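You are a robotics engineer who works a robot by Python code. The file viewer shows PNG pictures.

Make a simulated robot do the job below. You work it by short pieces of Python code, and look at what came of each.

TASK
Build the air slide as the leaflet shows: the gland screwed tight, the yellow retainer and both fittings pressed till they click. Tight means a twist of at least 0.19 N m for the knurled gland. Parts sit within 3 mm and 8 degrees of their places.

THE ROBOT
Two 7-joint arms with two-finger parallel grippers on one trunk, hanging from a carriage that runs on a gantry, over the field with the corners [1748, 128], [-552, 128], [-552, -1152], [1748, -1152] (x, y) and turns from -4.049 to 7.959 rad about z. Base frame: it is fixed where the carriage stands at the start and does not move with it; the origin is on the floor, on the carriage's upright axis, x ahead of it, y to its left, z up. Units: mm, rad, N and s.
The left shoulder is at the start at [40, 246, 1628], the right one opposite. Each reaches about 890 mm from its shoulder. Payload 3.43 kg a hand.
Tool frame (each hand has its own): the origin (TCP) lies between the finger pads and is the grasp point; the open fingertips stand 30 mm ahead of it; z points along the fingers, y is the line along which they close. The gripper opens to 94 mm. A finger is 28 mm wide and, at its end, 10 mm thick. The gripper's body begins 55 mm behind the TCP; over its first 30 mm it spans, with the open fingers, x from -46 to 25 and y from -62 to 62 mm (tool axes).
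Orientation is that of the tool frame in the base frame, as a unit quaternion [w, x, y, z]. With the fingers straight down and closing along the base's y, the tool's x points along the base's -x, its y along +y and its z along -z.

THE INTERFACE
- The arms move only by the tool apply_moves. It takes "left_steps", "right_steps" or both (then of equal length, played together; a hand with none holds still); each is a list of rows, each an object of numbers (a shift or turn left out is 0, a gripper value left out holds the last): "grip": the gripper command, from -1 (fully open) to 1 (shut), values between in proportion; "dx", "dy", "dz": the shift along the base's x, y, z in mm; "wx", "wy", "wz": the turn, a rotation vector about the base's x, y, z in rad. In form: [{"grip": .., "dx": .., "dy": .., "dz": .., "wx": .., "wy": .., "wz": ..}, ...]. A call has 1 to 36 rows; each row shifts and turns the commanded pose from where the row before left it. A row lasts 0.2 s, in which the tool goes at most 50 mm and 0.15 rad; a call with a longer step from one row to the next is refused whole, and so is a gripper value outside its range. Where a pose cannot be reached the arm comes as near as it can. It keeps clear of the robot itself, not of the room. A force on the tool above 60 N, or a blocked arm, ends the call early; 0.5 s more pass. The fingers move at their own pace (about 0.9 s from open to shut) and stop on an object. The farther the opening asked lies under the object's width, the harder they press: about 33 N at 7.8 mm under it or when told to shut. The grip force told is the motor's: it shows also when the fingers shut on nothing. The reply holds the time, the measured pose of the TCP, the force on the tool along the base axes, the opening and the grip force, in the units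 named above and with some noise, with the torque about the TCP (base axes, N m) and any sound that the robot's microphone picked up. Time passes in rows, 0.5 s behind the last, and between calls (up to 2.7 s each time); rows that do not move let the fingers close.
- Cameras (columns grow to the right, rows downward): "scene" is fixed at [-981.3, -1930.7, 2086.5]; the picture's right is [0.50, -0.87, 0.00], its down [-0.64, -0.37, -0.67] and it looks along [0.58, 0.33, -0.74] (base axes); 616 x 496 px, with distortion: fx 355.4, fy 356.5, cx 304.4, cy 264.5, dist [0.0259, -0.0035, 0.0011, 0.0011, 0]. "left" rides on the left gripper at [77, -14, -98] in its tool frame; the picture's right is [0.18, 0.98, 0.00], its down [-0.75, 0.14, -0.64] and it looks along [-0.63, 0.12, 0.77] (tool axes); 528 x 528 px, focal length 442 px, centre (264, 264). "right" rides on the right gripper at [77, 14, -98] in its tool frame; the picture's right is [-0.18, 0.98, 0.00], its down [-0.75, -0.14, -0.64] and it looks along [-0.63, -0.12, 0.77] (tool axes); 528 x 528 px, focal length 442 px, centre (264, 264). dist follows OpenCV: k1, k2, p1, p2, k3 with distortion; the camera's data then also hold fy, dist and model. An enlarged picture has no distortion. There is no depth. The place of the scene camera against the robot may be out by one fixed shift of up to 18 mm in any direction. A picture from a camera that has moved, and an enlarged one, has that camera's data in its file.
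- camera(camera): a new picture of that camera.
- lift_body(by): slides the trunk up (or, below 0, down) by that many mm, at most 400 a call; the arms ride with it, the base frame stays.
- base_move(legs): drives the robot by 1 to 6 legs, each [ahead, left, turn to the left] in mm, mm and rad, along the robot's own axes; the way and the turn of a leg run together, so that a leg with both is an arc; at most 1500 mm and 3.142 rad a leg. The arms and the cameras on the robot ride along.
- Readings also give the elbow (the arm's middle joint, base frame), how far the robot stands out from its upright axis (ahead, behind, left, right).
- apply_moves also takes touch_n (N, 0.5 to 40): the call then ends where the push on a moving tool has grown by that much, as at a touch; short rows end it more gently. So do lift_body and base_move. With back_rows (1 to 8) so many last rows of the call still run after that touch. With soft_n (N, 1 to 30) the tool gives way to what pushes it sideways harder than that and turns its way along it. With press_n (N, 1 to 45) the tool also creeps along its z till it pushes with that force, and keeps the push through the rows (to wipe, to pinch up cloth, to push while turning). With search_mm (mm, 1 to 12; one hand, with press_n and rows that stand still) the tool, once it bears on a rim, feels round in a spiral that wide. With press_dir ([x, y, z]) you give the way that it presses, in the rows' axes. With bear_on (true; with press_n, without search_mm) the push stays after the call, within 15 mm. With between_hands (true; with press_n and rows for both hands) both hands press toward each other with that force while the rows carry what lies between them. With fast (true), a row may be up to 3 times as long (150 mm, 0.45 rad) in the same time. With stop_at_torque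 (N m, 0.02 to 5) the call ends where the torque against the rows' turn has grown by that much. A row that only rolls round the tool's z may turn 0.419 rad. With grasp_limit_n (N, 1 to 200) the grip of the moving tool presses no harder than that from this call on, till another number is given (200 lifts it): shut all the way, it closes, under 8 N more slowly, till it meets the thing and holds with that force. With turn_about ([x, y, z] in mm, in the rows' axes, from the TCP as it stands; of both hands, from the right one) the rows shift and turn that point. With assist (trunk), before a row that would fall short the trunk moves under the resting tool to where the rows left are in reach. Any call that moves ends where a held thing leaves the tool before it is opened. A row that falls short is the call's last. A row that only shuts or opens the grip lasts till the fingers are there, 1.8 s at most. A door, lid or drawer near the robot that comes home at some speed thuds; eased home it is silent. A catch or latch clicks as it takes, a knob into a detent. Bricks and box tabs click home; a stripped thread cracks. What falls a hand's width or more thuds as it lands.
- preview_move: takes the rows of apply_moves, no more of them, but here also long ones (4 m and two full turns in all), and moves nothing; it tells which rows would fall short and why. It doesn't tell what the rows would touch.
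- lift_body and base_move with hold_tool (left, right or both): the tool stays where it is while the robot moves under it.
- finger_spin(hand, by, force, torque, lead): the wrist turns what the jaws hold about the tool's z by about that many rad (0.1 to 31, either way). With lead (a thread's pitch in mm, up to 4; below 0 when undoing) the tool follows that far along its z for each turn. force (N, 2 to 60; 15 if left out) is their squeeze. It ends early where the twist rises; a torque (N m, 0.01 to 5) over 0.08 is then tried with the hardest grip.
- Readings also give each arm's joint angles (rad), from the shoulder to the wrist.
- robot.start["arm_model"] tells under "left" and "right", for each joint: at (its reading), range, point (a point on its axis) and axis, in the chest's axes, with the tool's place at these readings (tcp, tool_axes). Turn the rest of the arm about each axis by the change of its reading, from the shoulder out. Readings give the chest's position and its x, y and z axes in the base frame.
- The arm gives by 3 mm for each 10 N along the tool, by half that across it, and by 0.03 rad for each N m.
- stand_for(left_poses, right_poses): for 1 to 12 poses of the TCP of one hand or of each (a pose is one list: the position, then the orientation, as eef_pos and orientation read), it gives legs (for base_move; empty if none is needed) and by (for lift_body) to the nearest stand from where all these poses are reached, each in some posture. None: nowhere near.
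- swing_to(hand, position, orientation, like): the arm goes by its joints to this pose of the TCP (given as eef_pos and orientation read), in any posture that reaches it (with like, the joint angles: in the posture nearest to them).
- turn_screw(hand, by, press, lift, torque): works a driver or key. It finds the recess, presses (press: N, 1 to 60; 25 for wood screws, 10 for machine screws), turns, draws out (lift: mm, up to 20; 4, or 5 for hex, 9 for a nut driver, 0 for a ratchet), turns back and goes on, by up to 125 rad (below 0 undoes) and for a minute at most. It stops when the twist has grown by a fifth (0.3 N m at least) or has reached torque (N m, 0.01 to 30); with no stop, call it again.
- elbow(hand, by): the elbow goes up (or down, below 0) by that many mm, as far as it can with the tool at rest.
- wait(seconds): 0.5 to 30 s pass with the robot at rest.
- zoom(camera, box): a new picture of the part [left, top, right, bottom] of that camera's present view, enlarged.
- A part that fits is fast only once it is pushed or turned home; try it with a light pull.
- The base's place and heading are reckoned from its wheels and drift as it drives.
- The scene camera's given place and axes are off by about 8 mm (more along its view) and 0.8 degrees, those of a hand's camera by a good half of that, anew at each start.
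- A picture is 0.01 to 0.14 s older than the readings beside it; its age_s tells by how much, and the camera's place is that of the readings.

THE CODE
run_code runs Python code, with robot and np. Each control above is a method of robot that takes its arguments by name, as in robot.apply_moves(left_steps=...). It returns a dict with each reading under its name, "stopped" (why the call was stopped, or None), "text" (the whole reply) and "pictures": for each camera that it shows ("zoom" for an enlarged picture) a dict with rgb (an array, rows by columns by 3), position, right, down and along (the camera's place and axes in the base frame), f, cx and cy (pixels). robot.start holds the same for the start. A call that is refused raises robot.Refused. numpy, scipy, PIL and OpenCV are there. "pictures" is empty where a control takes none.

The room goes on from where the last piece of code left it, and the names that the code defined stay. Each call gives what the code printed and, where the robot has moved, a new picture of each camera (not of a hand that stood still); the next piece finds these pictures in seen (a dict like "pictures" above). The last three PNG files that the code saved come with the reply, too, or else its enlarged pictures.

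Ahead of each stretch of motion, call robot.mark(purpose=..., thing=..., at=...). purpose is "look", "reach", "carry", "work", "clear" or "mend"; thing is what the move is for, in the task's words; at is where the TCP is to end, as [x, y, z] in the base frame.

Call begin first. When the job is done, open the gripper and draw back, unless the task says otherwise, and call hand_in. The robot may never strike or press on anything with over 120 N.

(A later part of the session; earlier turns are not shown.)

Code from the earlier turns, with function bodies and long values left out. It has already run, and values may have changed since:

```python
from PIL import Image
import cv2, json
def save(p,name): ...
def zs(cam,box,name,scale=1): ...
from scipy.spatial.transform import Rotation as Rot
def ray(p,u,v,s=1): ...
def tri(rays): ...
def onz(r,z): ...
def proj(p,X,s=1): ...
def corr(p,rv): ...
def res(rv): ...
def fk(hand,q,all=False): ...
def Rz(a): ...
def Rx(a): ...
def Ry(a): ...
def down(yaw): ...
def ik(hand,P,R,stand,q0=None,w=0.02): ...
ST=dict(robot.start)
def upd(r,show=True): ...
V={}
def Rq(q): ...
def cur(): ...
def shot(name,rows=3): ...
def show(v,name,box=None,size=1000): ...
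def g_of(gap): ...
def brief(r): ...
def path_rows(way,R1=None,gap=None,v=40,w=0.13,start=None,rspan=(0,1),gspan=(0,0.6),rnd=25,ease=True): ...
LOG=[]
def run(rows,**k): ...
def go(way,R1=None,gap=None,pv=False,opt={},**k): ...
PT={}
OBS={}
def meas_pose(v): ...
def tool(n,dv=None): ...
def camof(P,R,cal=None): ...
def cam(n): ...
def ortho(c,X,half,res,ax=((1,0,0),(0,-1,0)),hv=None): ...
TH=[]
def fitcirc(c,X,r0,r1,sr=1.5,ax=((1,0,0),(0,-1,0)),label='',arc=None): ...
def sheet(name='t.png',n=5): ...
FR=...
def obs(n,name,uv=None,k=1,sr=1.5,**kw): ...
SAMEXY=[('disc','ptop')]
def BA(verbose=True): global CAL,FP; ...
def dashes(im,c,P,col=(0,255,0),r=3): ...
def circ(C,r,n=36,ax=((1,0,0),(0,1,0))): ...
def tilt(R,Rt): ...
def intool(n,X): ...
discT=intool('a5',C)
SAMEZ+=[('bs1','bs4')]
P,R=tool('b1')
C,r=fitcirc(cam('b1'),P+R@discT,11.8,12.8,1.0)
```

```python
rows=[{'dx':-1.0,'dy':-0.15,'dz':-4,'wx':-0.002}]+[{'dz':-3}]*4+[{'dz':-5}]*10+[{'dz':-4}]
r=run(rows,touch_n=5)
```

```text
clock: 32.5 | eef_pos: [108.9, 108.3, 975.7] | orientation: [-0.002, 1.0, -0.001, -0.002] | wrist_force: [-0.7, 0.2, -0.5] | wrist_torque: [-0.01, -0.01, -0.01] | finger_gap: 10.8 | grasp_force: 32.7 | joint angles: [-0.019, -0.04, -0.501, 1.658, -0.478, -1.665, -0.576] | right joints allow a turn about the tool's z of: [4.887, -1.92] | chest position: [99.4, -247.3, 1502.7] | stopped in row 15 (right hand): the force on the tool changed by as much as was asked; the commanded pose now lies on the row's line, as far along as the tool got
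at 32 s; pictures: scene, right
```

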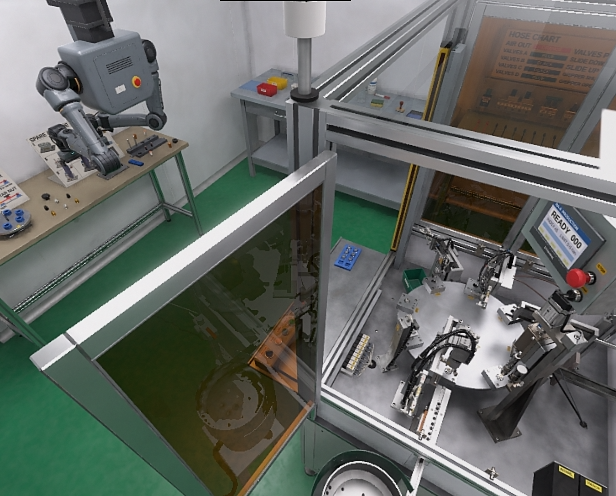

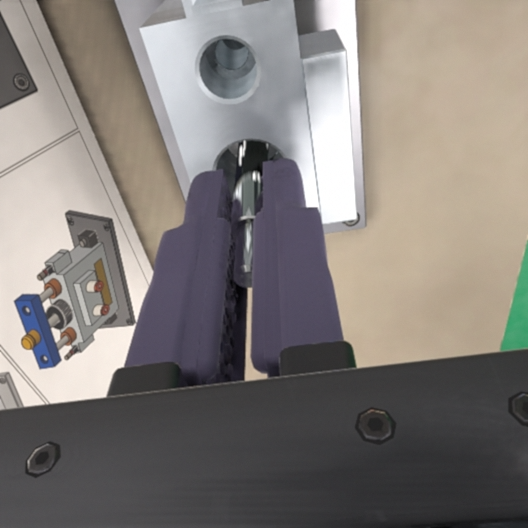

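```python
robot.mark(purpose='clear',thing='piston rod',at=[108,108,1030])
run([{'grip':g_of(56)}])
shot('b2');show(V['b2'],'v1.png',size=1056)
print(obs('b2','BR'),obs('b2','BC',arc=(-130,130)))
BA(['BR','BC','BL'])
P,R=tool('b2');print(P,tilt(R,down(180)));print(fitcirc(cam('b2'),[108,107.7,983],2.5,3.2,2.5));sheet()
```

```text
clock: 33.4 | eef_pos: [107.6, 107.4, 977.4] | orientation: [-0.001, 1.0, 0.0, -0.001] | wrist_force: [0.1, 0.3, -0.4] | mean force: [-0.08, 0.29, -0.14] | wrist_torque: [-0.01, 0.02, 0.0] | finger_gap: 56.5 | grasp_force: 0.1 | joint angles: [-0.019, -0.042, -0.499, 1.656, -0.478, -1.669, -0.576] | right joints allow a turn about the tool's z of: [4.887, -1.92] | chest position: [99.4, -247.4, 1502.7]
(array([143.14, 107.95, 929.34]), np.float64(9.911503759398496)) (array([107.32, 107.89, 929.34]), np.float64(13.956917293233083))
cost 16.1 dof 72 CAL [-2.2   2.89  6.19 -4.94 -1.65 -2.15  0.69] +- [0.49 0.28 0.88 1.23 1.49 1.37 1.75] FP [13.67 47.49 29.72]
a4 [ 0.32  0.16  0.12  0.52 -0.14  0.4 ]
a5 [ 0.07 -0.04 -0.18 -0.07  0.02 -0.17]
b0 [-0.11  0.18  0.03  0.08  0.07 -0.18]
b1 [-0.3  -0.12 -0.02 -0.08  0.17  0.08]
b2 [ 0.47 -0.17 -0.04 -0.05 -0.08 -0.1 ]
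BR [143.51 107.83 928.66] [0.63 0.3  1.72]
BC [107.45 107.8  928.66] [0.89 0.32 1.72]
BL [ 71.35 107.75 928.66] [1.09 0.38 1.73]
[107.71 106.47 976.23] [2.45 1.21 0.68]
(array([107.15, 107.7 , 983.  ]), np.float64(2.824436090225564))
at 33 s; pictures: scene, right, v1.png, t.png
```

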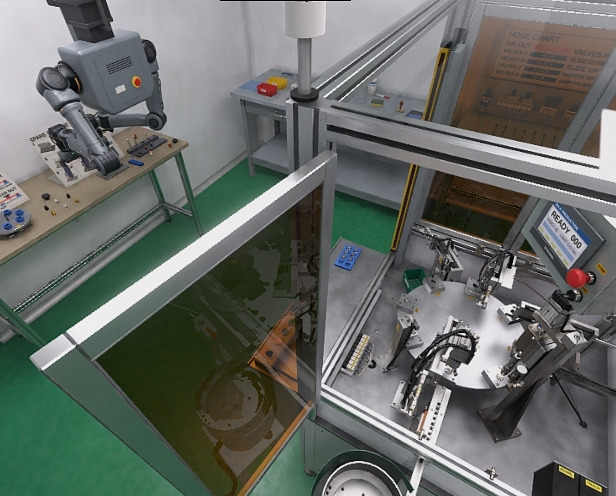

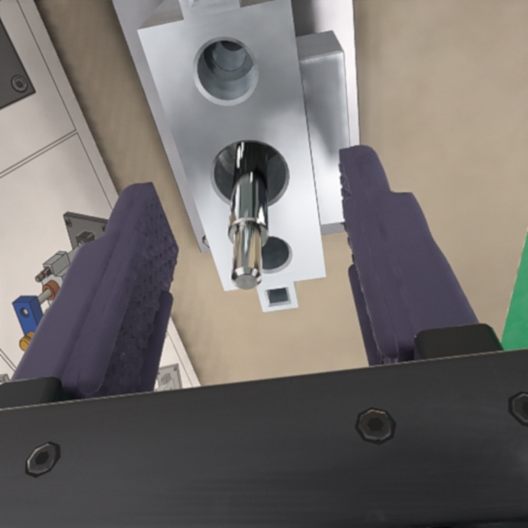

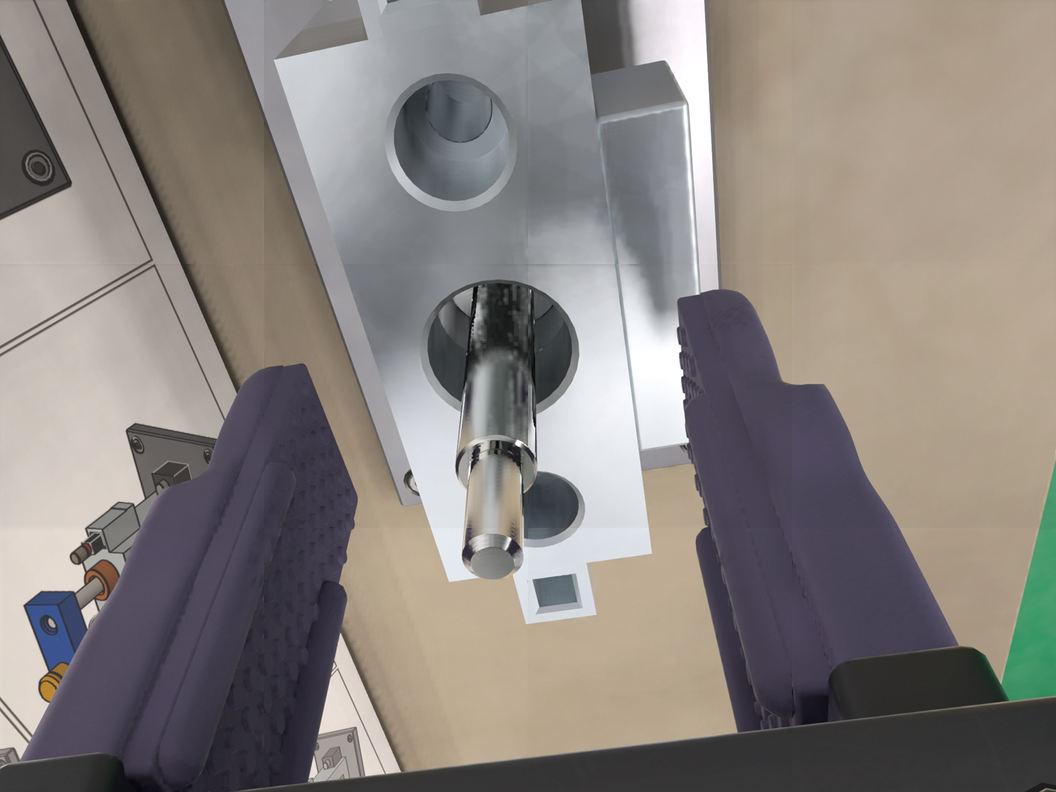

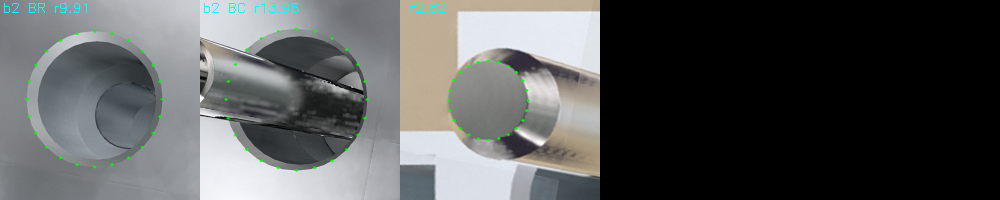

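```python
FR['pin']=(983,2.6,3.1); SAMEXY+=[]; obs('b2','pin',proj(cam('b2'),[107.15,107.7,983]));TH.clear()
robot.mark(purpose='reach',thing='knurled gland',at=[569,30,892])
go([(170,106,992),(545,34,985),(569,30.5,945)],down(180),pv=True)
go([(170,106,992),(545,34,985),(569,30.5,945)],down(180))
shot('c0');show(V['c0'],'v1.png',size=1056)
```

```text
16 every row is in reach
clock: 37.7 | eef_pos: [569.2, 30.4, 944.8] | orientation: [-0.001, 1.0, 0.0, -0.001] | wrist_force: [-0.1, -0.1, -0.4] | wrist_torque: [-0.01, -0.01, -0.01] | finger_gap: 56.5 | grasp_force: 0.1 | joint angles: [-0.126, -0.148, 0.845, 1.768, -0.267, -1.576, -2.14] | right joints allow a turn about the tool's z of: [6.283, -1.745] | chest position: [99.3, -247.3, 1502.8]
at 38 s; pictures: scene, right, v1.png
```

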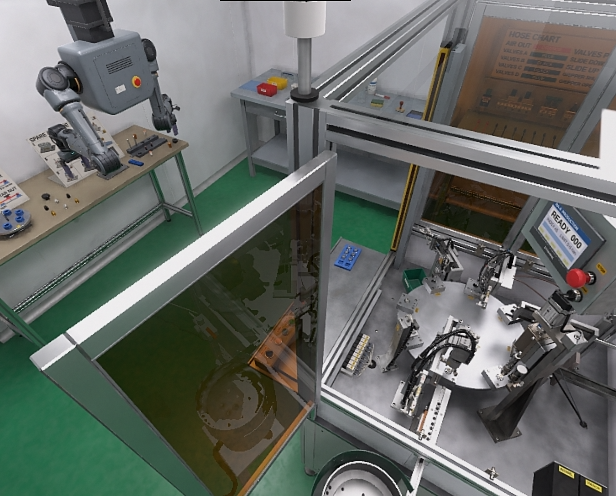

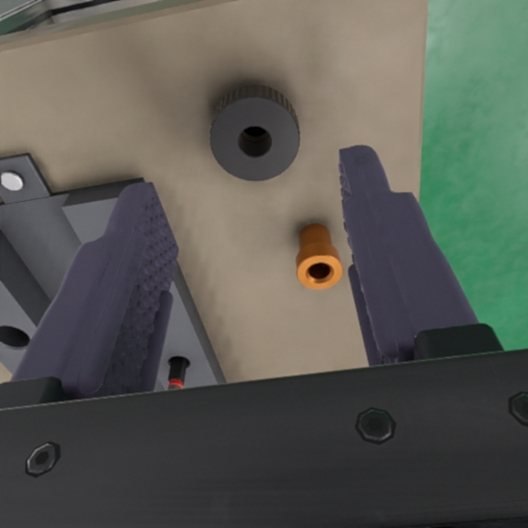

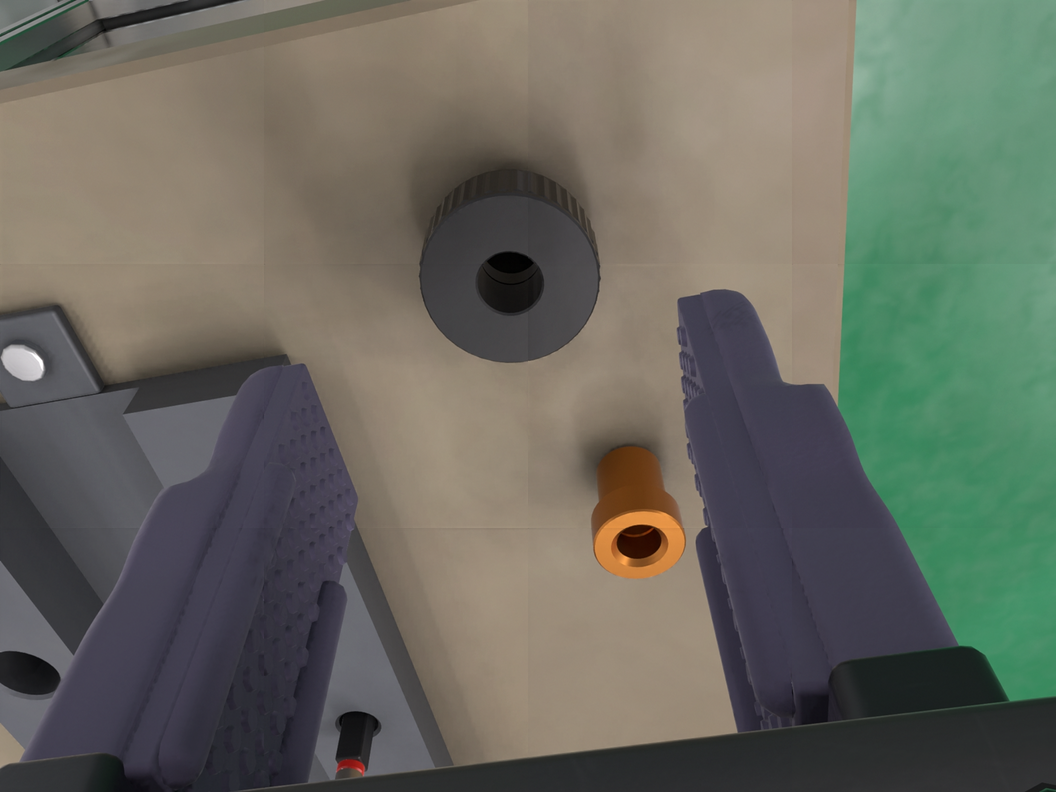

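```python
FR['bushN']=(878,10.7,11.4);FR['bushF']=FR['bushN']
print(obs('c0','gland',(510,283),2),obs('c0','bushN',(640,545),2),obs('c0','screwF',(21,363),2));sheet()
BA(['gland','bushN','bushF','screwF'])
P,R=tool('c0');print(P,tilt(R,down(180)))
def side(c,X,z0,z1,hw,name,res=0.06,r=0):
    # picture of the upright plane through X (moved r toward the camera), with a z scale
    X=np.array(X,float); d=c['position']-X; d[2]=0; d/=np.linalg.norm(d); e=np.cross([0,0,1],d)
    X=X+d*r; X[2]=(z0+z1)/2; im=ortho(c,X,hw,res,(e,(0,0,-1)),hv=(z1-z0)/2); im=(255*(im/255.)**0.7).astype(np.uint8)
    for z in range(int(z0),int(z1)+1):
        y=int((z1-z)/res); cv2.line(im,(im.shape[1]//2-(12 if z%5==0 else 4),y),(im.shape[1]//2,y),(0,255,0),1)
        if z%5==0: cv2.putText(im,str(z),(im.shape[1]//2-50,y+4),0,0.45,(0,255,255),1)
    if name: Image.fromarray(im).save(name)
    return im
c=cam('c0')
Image.fromarray(np.hstack([side(c,PT['gland'],845,882,14,None,r=18),side(c,PT['bushN'],845,882,10,None,r=11),side(c,PT['bushN'],845,882,10,None,r=8)])).save('v1.png')
```

```text
(array([569.39,  30.33, 870.  ]), np.float64(17.902105263157893)) (array([503.33,  12.07, 878.73]), np.float64(10.951879699248119)) (array([564.77, 145.18, 856.32]), np.float64(4.683609022556391))
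cost 16.7 dof 78 CAL [-2.16  2.94  6.1  -4.73 -1.55 -1.97  0.79] +- [0.48 0.26 0.86 1.17 1.46 1.23 1.7 ] FP [13.68 47.52 29.72]
a5 [ 0.05 -0.05 -0.23 -0.09  0.04 -0.23]
b0 [-0.12  0.18  0.04  0.11  0.09 -0.15]
b1 [-0.32 -0.1  -0.02 -0.07  0.18  0.09]
b2 [ 0.47 -0.14 -0.04 -0.05 -0.08 -0.09]
c0 [ 0.11 -0.03  0.19  0.16 -0.06 -0.14]
gland [569.29  30.36 869.68] [0.4  0.36 1.03]
bushN [503.09  12.06 878.53] [0.37 0.35 0.98]
bushF [472.3  310.35 878.53] [0.38 0.38 0.98]
screwF [564.54 145.89 855.66] [0.37 0.36 1.06]
[569.01  30.63 944.55] [3.04 0.93 0.84]
at 38 s; pictures: t.png, v1.png
```

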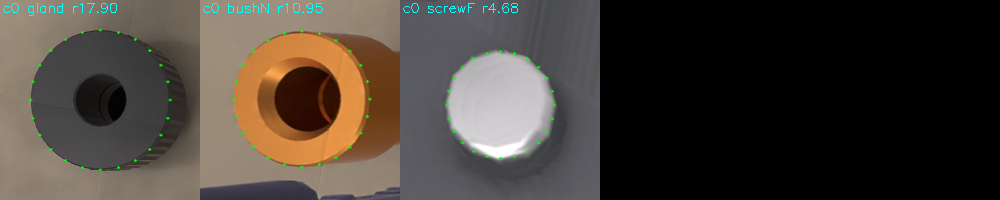

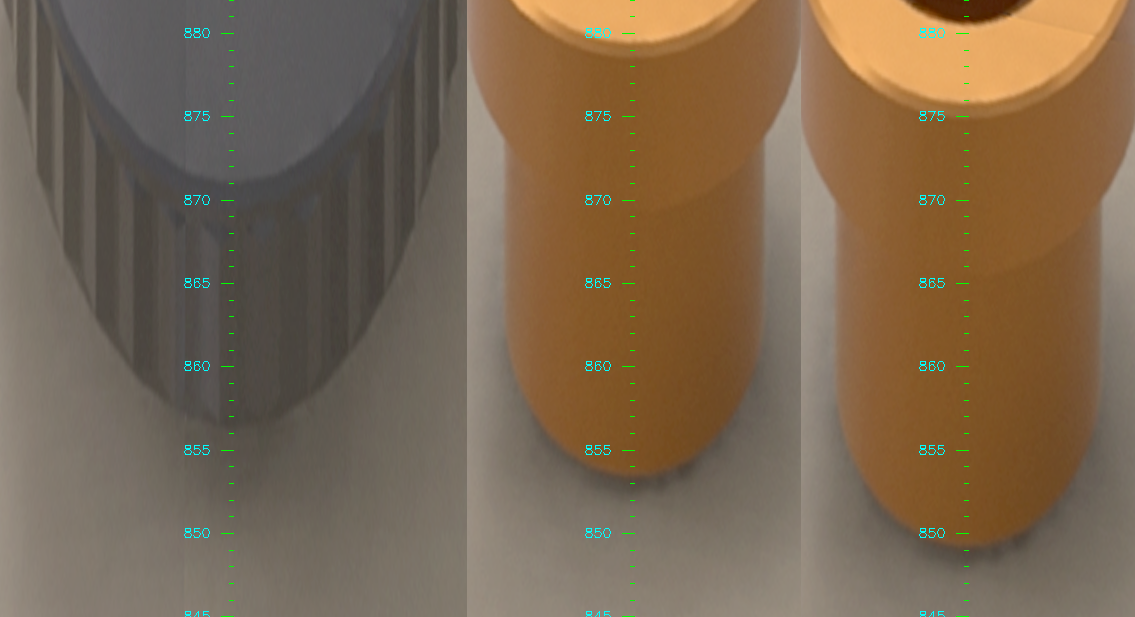

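```python
go([(569.3,30.3,888.4)],down(180),start=tool('c0'),v=14)
shot('c1')
obs('c1','gland');obs('c1','bushN');BA(['gland']);P,R=tool('c1');print(P,tilt(R,down(180)),intool('c1',PT['gland']));sheet()
```

```text
clock: 39.4 | eef_pos: [571.0, 30.5, 888.5] | orientation: [-0.001, 1.0, 0.0, -0.001] | wrist_force: [0.4, -0.9, -0.6] | wrist_torque: [0.0, 0.0, -0.01] | finger_gap: 56.5 | grasp_force: 0.1 | joint angles: [-0.141, -0.093, 0.798, 1.587, -0.255, -1.415, -2.101] | right joints allow a turn about the tool's z of: [3.142, -2.967] | chest position: [99.4, -247.3, 1502.8]
cost 18.7 dof 82 CAL [-2.28  2.89  6.19 -4.93 -1.2  -2.08  0.7 ] +- [0.47 0.26 0.86 1.16 1.43 1.19 1.68] FP [13.67 47.47 29.7 ]
b0 [-0.13  0.18  0.05  0.09  0.1  -0.17]
b1 [-0.31 -0.12 -0.03 -0.08  0.18  0.08]
b2 [ 0.49 -0.17 -0.05 -0.05 -0.08 -0.1 ]
c0 [ 0.37 -0.08  0.25 -0.11  0.11 -0.32]
c1 [-0.37  0.11 -0.12  0.14 -0.29  0.2 ]
gland [569.36  30.33 869.29] [0.37 0.3  0.94]
[569.93  30.46 888.43] [2.34 0.67 0.41] [-0.55  0.17 19.14]
at 39 s; pictures: scene, right, t.png
```

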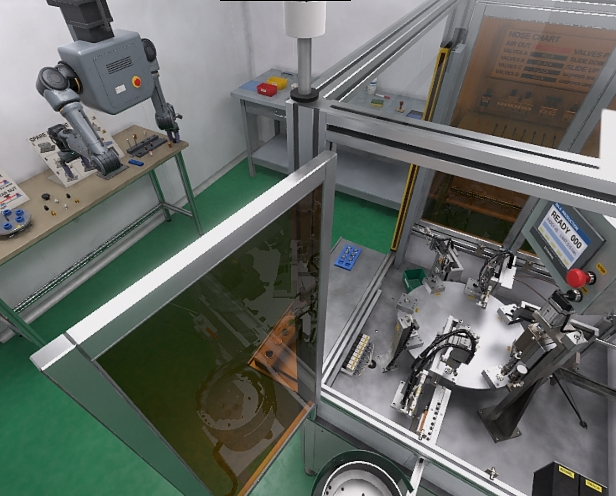

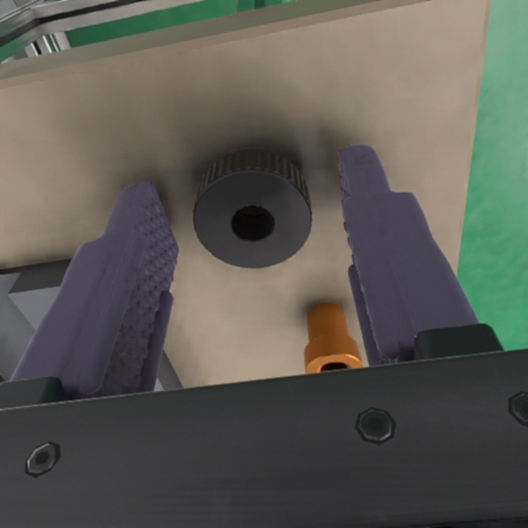

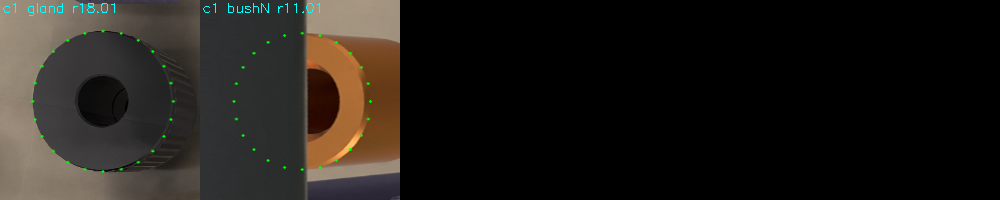

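```python
CMD=[np.array([569.7,30.4,888.4]),down(180)]
def run(rows,**k):
    r=upd(robot.apply_moves(right_steps=rows,**k),False); brief(r); LOG.append({a:b for a,b in r.items() if a!='pictures'})
    if r['stopped'] or 'press_n' in k or 'soft_n' in k or 'turn_about' in k: CMD[:]=cur()
    else:
        for w in rows:
            CMD[0]=CMD[0]+[w.get(a,0) for a in('dx','dy','dz')]; CMD[1]=Rot.from_rotvec([w.get(a,0) for a in('wx','wy','wz')]).as_matrix()@CMD[1]
    return r
def go(way,R1=None,gap=None,pv=False,opt={},start=None,**k):
    rows=path_rows(way,R1,gap,start=tuple(CMD) if start is None else start,**k)
    if pv: print(len(rows),robot.preview_move(right_steps=rows)['text']); return
    t=robot.preview_move(right_steps=rows)['text']
    if 'every row is in reach' not in t: raise RuntimeError(t)
    return run(rows,**opt)
def blend(n,a=0.5):
    P,R=tool(n); print(n,'tool',P,'minus cmd',P-CMD[0],tilt(R,CMD[1]))
    CMD[0]=CMD[0]+a*(P-CMD[0]); CMD[1]=Rot.from_rotvec(a*tilt(R,CMD[1])/1000).as_matrix()@CMD[1]
run([{'dx':-0.5,'dy':-0.1,'grip':g_of(46)},{'grip':1}])
shot('c2');obs('c2','bushN');BA(False);blend('c2')
C,r=fitcirc(cam('c2'),PT['gland'],17.5,18.5,1.5);glT=intool('c2',C);print(glT,r)
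assert ST['right_finger_gap']>30
robot.mark(purpose='carry',thing='knurled gland',at=[107.5,107.8,965])
go([(569,30.4,945),(190,100,1042),(118,107,1042),(107.4-glT[0],107.7+glT[1],1030)],down(180),rnd=30)
shot('c3');show(V['c3'],'v1.png',size=1056)
```

```text
clock: 40.5 | eef_pos: [570.5, 30.1, 888.6] | orientation: [0.003, 1.0, 0.0, 0.003] | wrist_force: [0.1, -0.4, -0.8] | wrist_torque: [0.0, 0.01, -0.01] | finger_gap: 33.8 | grasp_force: 32.5 | joint angles: [-0.148, -0.086, 0.782, 1.587, -0.246, -1.419, -2.093] | right joints allow a turn about the tool's z of: [3.142, -2.967] | chest position: [99.4, -247.4, 1502.8]
cost 18.9 dof 84 CAL [-2.28  2.89  6.18 -4.93 -1.16 -2.06  0.67] +- [0.47 0.26 0.86 1.16 1.42 1.18 1.67] FP [13.67 47.48 29.7 ]
c2 tool [569.53  29.91 888.7 ] minus cmd [ 0.33 -0.39  0.3 ] [-5.6  -4.62  0.62]
[-0.76 -0.24 19.49] 17.67075187969925
clock: 44.3 | eef_pos: [109.0, 107.5, 1029.7] | orientation: [0.002, 1.0, 0.0, -0.002] | wrist_force: [-0.6, -0.4, -0.2] | wrist_torque: [0.01, -0.02, -0.01] | finger_gap: 33.8 | grasp_force: 32.7 | joint angles: [-0.007, -0.016, -0.604, 1.808, -0.059, -1.812, -0.89] | right joints allow a turn about the tool's z of: [0.349, -1.745] | chest position: [99.3, -247.4, 1502.5]
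at 44 s; pictures: scene, right, v1.png
```

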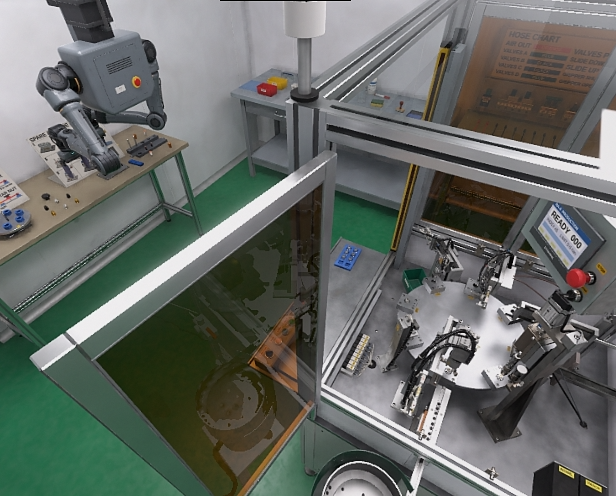

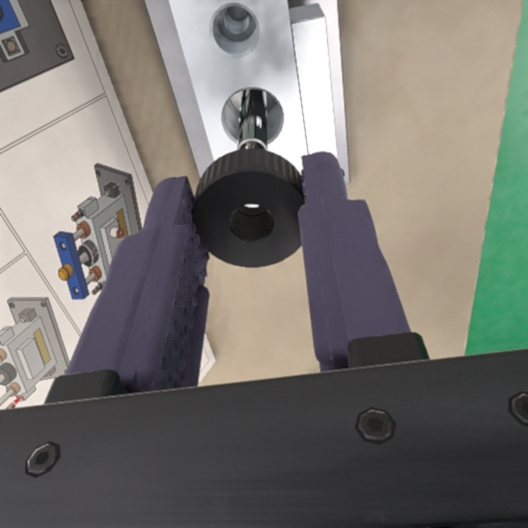

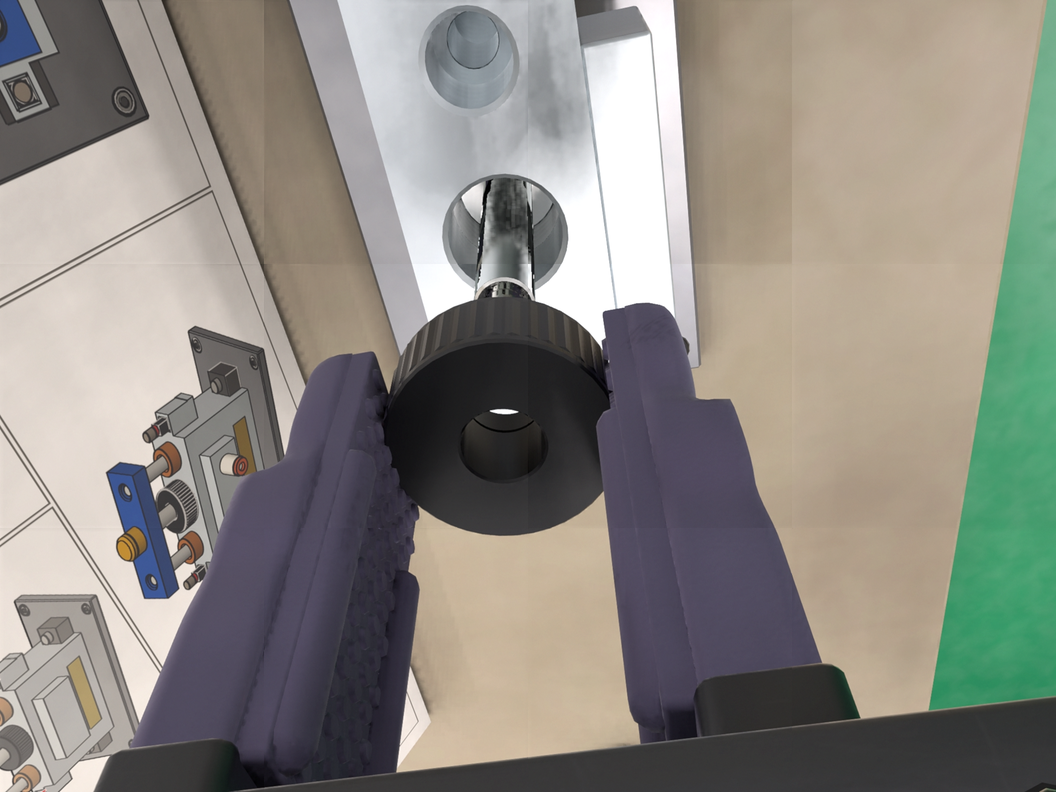

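```python
obs('c3','BR');obs('c3','BC');BA(['BC','pin']);blend('c3')
P,R=tool('c3');C,r=fitcirc(cam('c3'),P+R@glT,17.8,18.3,1.0);print(C,intool('c3',C),r,tilt(R,down(180)));sheet()
```

```text
cost 20.1 dof 88 CAL [-2.29  2.87  6.2  -4.9  -1.2  -2.29  0.61] +- [0.47 0.26 0.86 1.16 1.42 1.15 1.67] FP [13.67 47.47 29.69]
b2 [ 0.47 -0.33 -0.06 -0.11 -0.07 -0.12]
c0 [ 0.43 -0.11  0.21 -0.11  0.06 -0.31]
c1 [-0.32  0.07 -0.18  0.14 -0.32  0.23]
c2 [-0.09  0.12  0.12 -0.01  0.06 -0.07]
c3 [ 0.    0.45 -0.02  0.31 -0.02  0.05]
BC [107.29 107.68 928.37] [0.8  0.28 1.67]
pin [107.14 107.54 983.  ] [13.34  3.25 15.  ]
c3 tool [ 108.11  106.92 1029.39] minus cmd [-0.05 -0.54 -0.61] [-2.22  1.84  0.34]
[ 107.34  107.16 1009.9 ] [-0.73 -0.28 19.49] 17.8 [-2.22  1.84  0.34]
at 44 s; pictures: t.png
```

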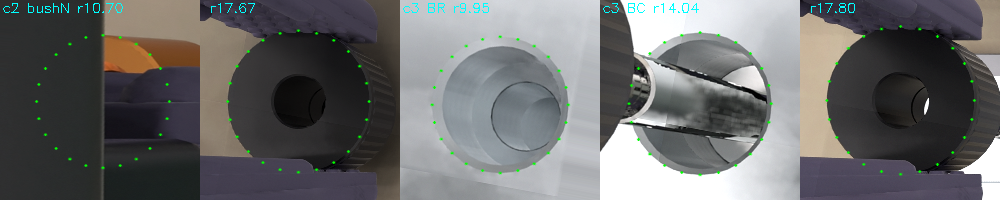

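```python
OBS.pop(('c2','bushN'))
rows=[{'dy':0.45,'dz':-4}]+[{'dz':-5}]*4+[{'dz':-3}]*2+[{'dz':-5}]*6+[{'dz':-3}]*4
r=run(rows,touch_n=5)
shot('c4');show(V['c4'],'v1.png',size=1056)
obs('c4','BR');BA(False);blend('c4');P,R=tool('c4');print(fitcirc(cam('c4'),P+R@glT,17.5,18.3,1.0),P+R@glT,tilt(R,down(180)));TH.clear()
```

```text
clock: 48.0 | eef_pos: [107.3, 107.6, 966.0] | orientation: [0.002, 1.0, 0.0, -0.002] | wrist_force: [0.0, -0.2, 0.0] | wrist_torque: [0.02, 0.0, -0.01] | finger_gap: 33.8 | grasp_force: 33.2 | joint angles: [-0.01, -0.002, -0.607, 1.646, -0.066, -1.639, -0.878] | right joints allow a turn about the tool's z of: [5.061, -3.142] | chest position: [99.4, -247.3, 1502.4] | stopped in row 16 (right hand): the force on the tool changed by as much as was asked; the commanded pose now lies on the row's line, as far along as the tool got
cost 21.1 dof 88 CAL [-2.23  2.91  6.16 -4.78 -1.41 -2.1   0.69] +- [0.47 0.25 0.85 1.16 1.41 1.14 1.68] FP [13.67 47.49 29.7 ]
c4 tool [107.67 107.69 966.01] minus cmd [0.37 0.09 0.01] [ 2.   -1.31 -0.61]
(array([106.89, 107.87, 946.52]), np.float64(17.690526315789473)) [106.86 107.9  946.52] [-2.    2.69 -0.61]
at 48 s; pictures: scene, right, v1.png
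```

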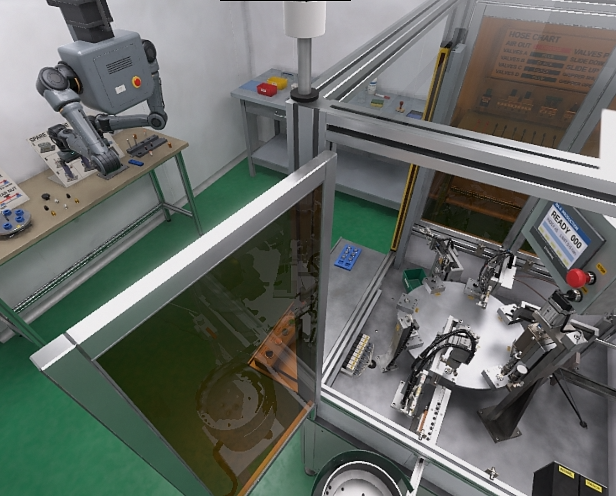

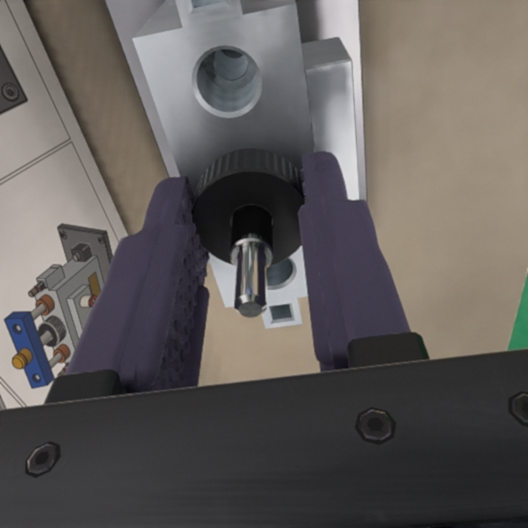

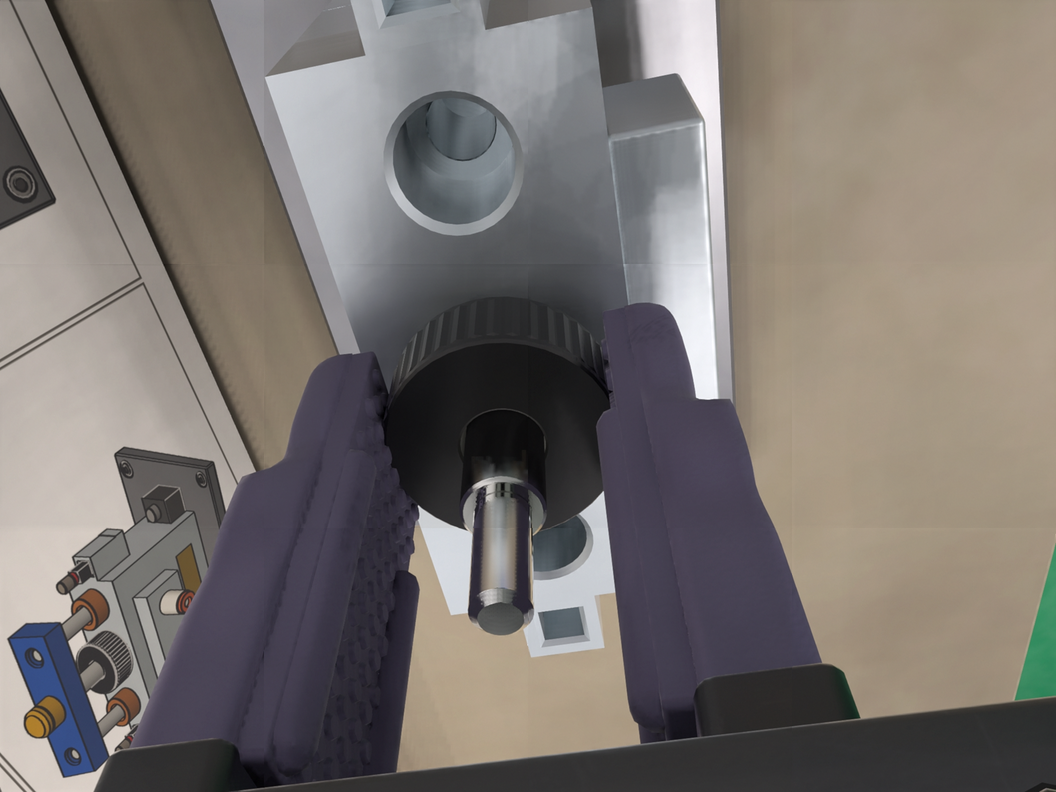

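```python
robot.mark(purpose='work',thing='knurled gland (screw tight)',at=[107.5,107.7,962])
r=upd(robot.finger_spin(hand='right',by=6.28,force=15,torque=0.28,lead=2.0),False);brief(r);CMD[:]=cur()
shot('c5');show(V['c5'],'v1.png',size=1056)
print(tool('c5')[0],tilt(tool('c5')[1],down(180)))
```

```text
clock: 61.0 | eef_pos: [109.5, 108.0, 965.0] | orientation: [-0.001, -0.001, 1.0, -0.001] | wrist_force: [0.0, 0.0, 0.0] | mean force: [-1.66, -0.7, 0.16] | wrist_torque: [0.05, 0.0, -0.02] | finger_gap: 52.3 | grasp_force: 0.1 | joint angles: [0.065, 0.007, -0.815, 1.585, 0.794, -1.644, 1.609] | chest position: [99.4, -247.4, 1502.5] | fingers rolled: 6.283 | strokes: 3
[108.59 108.74 964.51] [   -4.3     -2.69 -3138.42]
at 61 s; pictures: scene, right, v1.png
```

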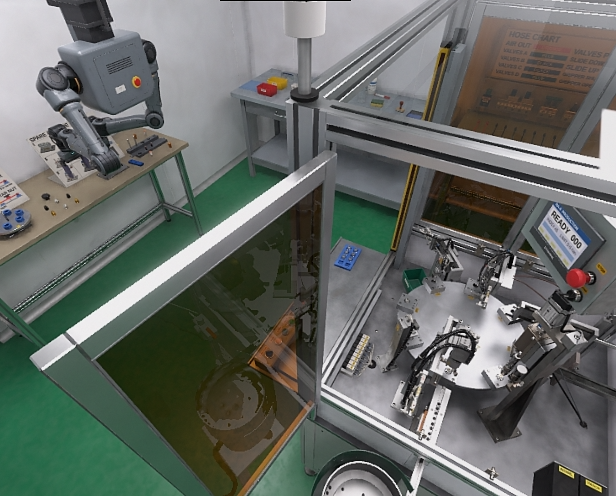

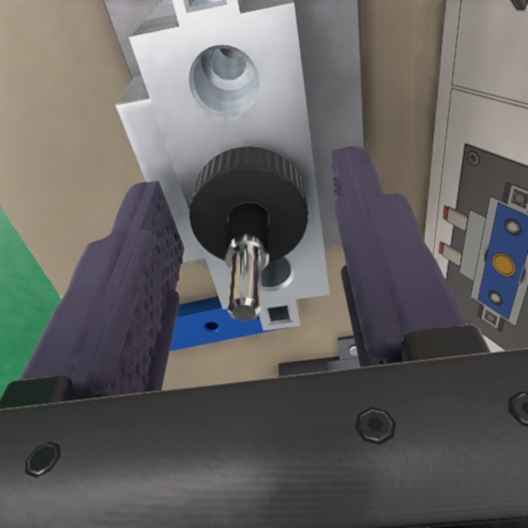

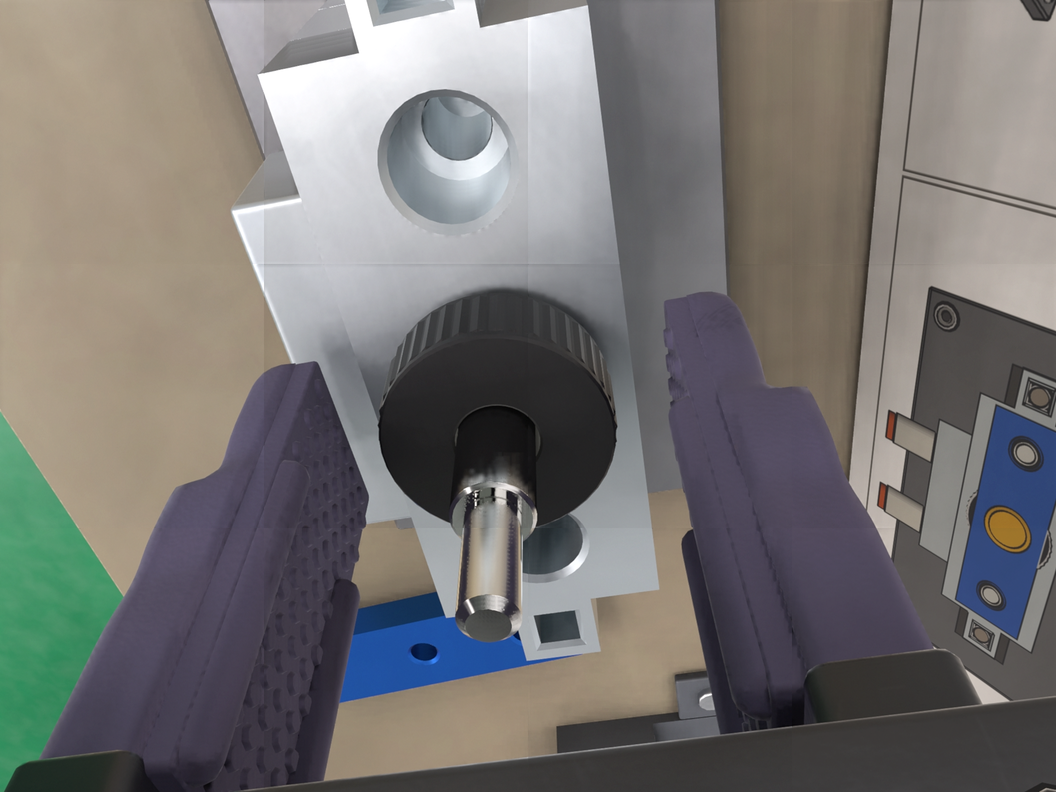

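```python
obs('c5','BL',sr=2);obs('c5','pin',sr=2);obs('c4','pin',sr=1.5)
BA(['BL','BC','BR','pin']);blend('c5')
c=cam('c5');C,r=fitcirc(c,[107.5,107.7,944.5],17.5,18.3,2.0);print(C,r)
def z_on_axis(c,C,xy):
    d=C-c['position']; t=((np.array(xy[:2])-c['position'][:2])@d[:2])/(d[:2]@d[:2]); return c['position']+t*d
print(z_on_axis(c,C,PT['BC']))
c=cam('c4');C,r=fitcirc(c,[107.5,107.7,946.5],17.5,18.3,2.0);print(C,r,z_on_axis(c,C,PT['BC']))
sheet()
```

```text
cost 22.0 dof 94 CAL [-2.12  2.97  6.02 -4.48 -1.41 -2.04  0.88] +- [0.43 0.23 0.83 1.03 1.39 1.12 1.66] FP [13.69 47.55 29.72]
c0 [ 0.36 -0.1   0.22 -0.17  0.14 -0.3 ]
c1 [-0.4   0.1  -0.14  0.14 -0.31  0.19]
c3 [-0.    0.57 -0.04  0.39 -0.03  0.04]
c4 [ 0.35 -0.31 -0.02  0.24 -0.17  0.13]
c5 [-0.13 -0.12 -0.   -0.21  0.07  0.15]
BL [ 71.67 107.78 929.17] [0.37 0.25 0.92]
BC [107.65 107.76 929.16] [0.31 0.22 0.92]
BR [143.63 107.77 929.16] [0.26 0.21 0.92]
pin [107.75 107.55 983.83] [0.37 0.22 0.81]
c5 tool [108.46 108.62 964.51] minus cmd [-1.04  0.62 -0.49] [0.08 0.81 1.31]
[108.32 107.6  944.5 ] 18.03593984962406
[107.65 107.76 945.51]
[106.86 107.92 946.5 ] 17.7412030075188 [107.64 107.74 947.65]
at 61 s; pictures: t.png
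```

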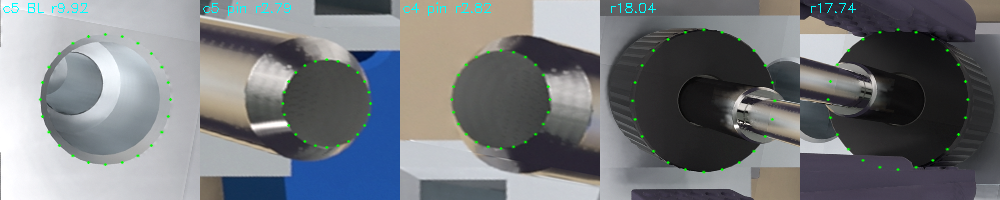

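```python
r=upd(robot.finger_spin(hand='right',by=16,force=15,torque=0.28,lead=1.8),False);brief(r);CMD[:]=cur()
shot('c6');show(V['c6'],'v1.png',size=1056)
print(tool('c6')[0],tilt(tool('c6')[1],down(180)))
```

```text
clock: 101.6 | eef_pos: [107.9, 107.7, 962.2] | orientation: [0.003, -0.547, 0.837, 0.004] | wrist_force: [-0.1, 0.3, 0.2] | mean force: [0.16, 0.18, -0.05] | wrist_torque: [0.0, -0.01, 0.02] | finger_gap: 52.1 | grasp_force: 0.1 | joint angles: [0.007, 0.019, -0.702, 1.63, 0.269, -1.618, 0.866] | chest position: [99.4, -247.4, 1502.5] | fingers rolled: 12.392 | strokes: 7 | stopped: the twist at the wrist rose to the torque asked for
[107.52 108.44 961.54] [    5.84     8.75 -1983.78]
at 102 s; pictures: scene, right, v1.png
```

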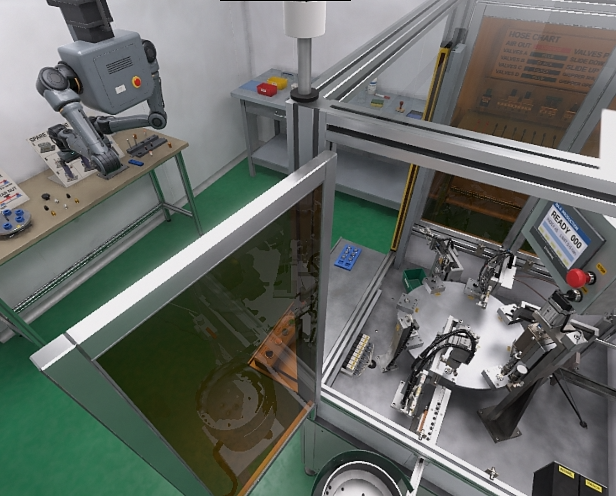

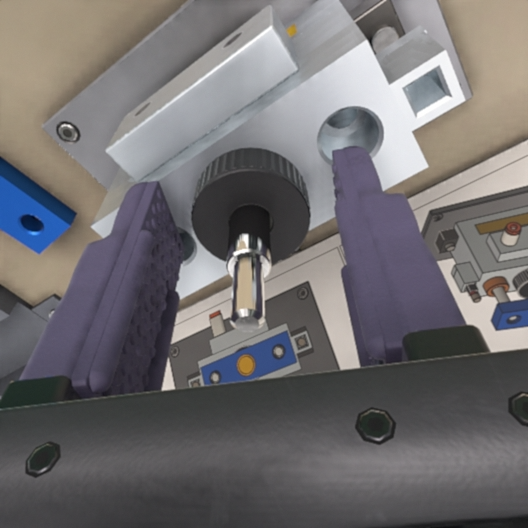

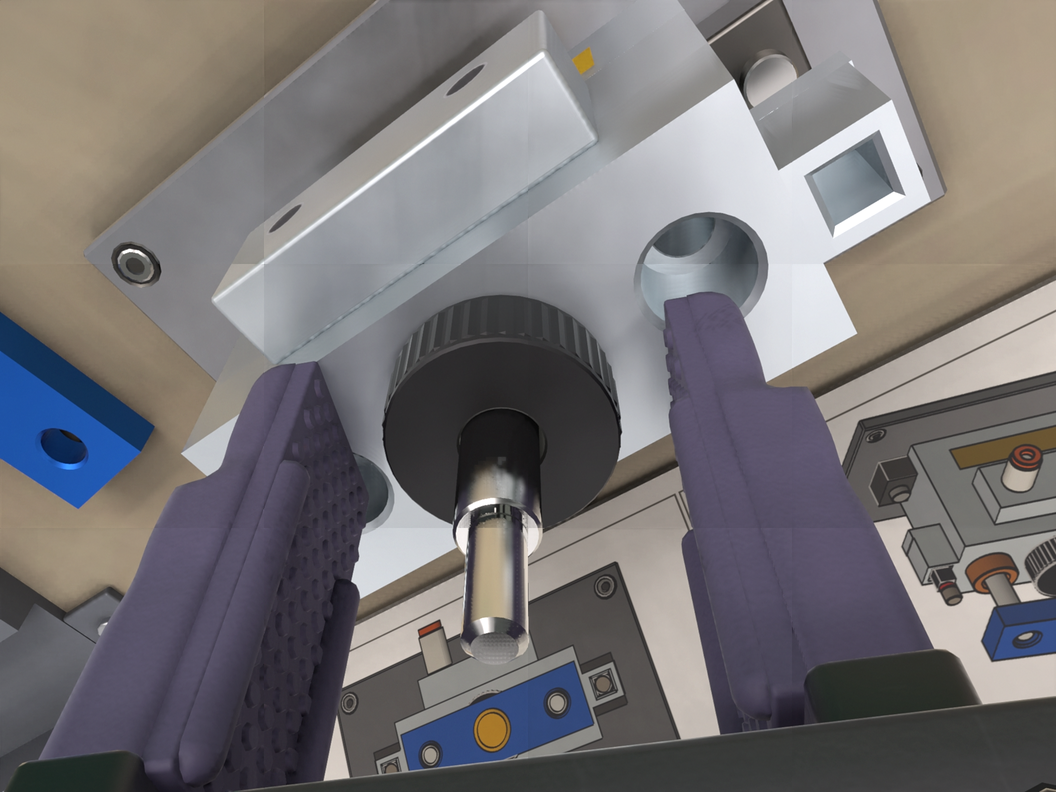

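```python
obs('c6','BL',sr=2);obs('c6','pin',sr=1.5);obs('c6','bs2',sr=2)
BA(['BL','BC','BR','pin']);blend('c6')
c=cam('c6');C,r=fitcirc(c,[107.6,107.7,943],17.5,18.3,2.0);print(C,r,z_on_axis(c,C,PT['BC']))
def onplane(r,k,val):
    o,d=r; return o+d*(val-o[k])/d[k]
print('pocket L',[onz(ray(c,2*u,2*v),PT['BC'][2]) for u,v in[(805,177),(880,130),(905,194),(836,238)]])
cb=cam('b0')
Image.fromarray(np.vstack([np.hstack([ortho(cb,PT['BC']+[s*60,0,0],12,0.05) for s in(-1,1)]),np.hstack([ortho(c,PT['BC']+[-60,0,0],12,0.05),ortho(cam('c5'),PT['BC']+[60,0,0],12,0.05)])])).save('v1.png')
print('block corner +x',tri([ray(c,2*215,2*300),ray(cb,2*793,2*286),ray(cam('c4'),2*703,2*122)]))
print('block corner -x',tri([ray(c,2*544,2*53),ray(cam('c5'),2*233,2*211)]))
sheet()
p=zs('scene',[94,146,134,178],'z1.png',1.6)
```

```text
cost 24.8 dof 100 CAL [-2.14  3.07  6.   -3.98 -1.25 -1.59  1.1 ] +- [0.38 0.2  0.81 0.89 1.28 1.08 1.6 ] FP [13.69 47.54 29.71]
c1 [-0.4   0.1  -0.14  0.14 -0.32  0.19]
c3 [-0.04  0.61 -0.04  0.41 -0.01  0.06]
c4 [ 0.31 -0.23  0.01  0.21 -0.16  0.12]
c5 [-0.09 -0.09  0.33 -0.11  0.18  0.08]
c6 [ 0.15 -0.33 -0.01 -0.43 -0.45 -0.36]
BL [ 71.75 107.79 929.31] [0.28 0.22 0.8 ]
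BC [107.67 107.82 929.31] [0.25 0.21 0.8 ]
BR [143.62 107.83 929.31] [0.22 0.2  0.81]
pin [107.91 107.56 984.06] [0.27 0.2  0.76]
c6 tool [107.67 108.11 961.53] minus cmd [-0.23  0.41 -0.67] [-1.53  0.11 -0.26]
[107.58 107.81 943.  ] 17.957443609022555 [107.62 107.86 942.91]
pocket L [array([ 53.07, 102.71, 929.31]), array([ 42.37, 102.58, 929.31]), array([ 42.43, 112.82, 929.31]), array([ 52.78, 113.38, 929.31])]
block corner +x (array([139.82,  71.39, 918.55]), [0.24, 0.15, 0.17])
block corner -x (array([ 75.35,  71.59, 918.98]), [0.07, 0.07])
at 102 s; pictures: v1.png, t.png, z1.png
```

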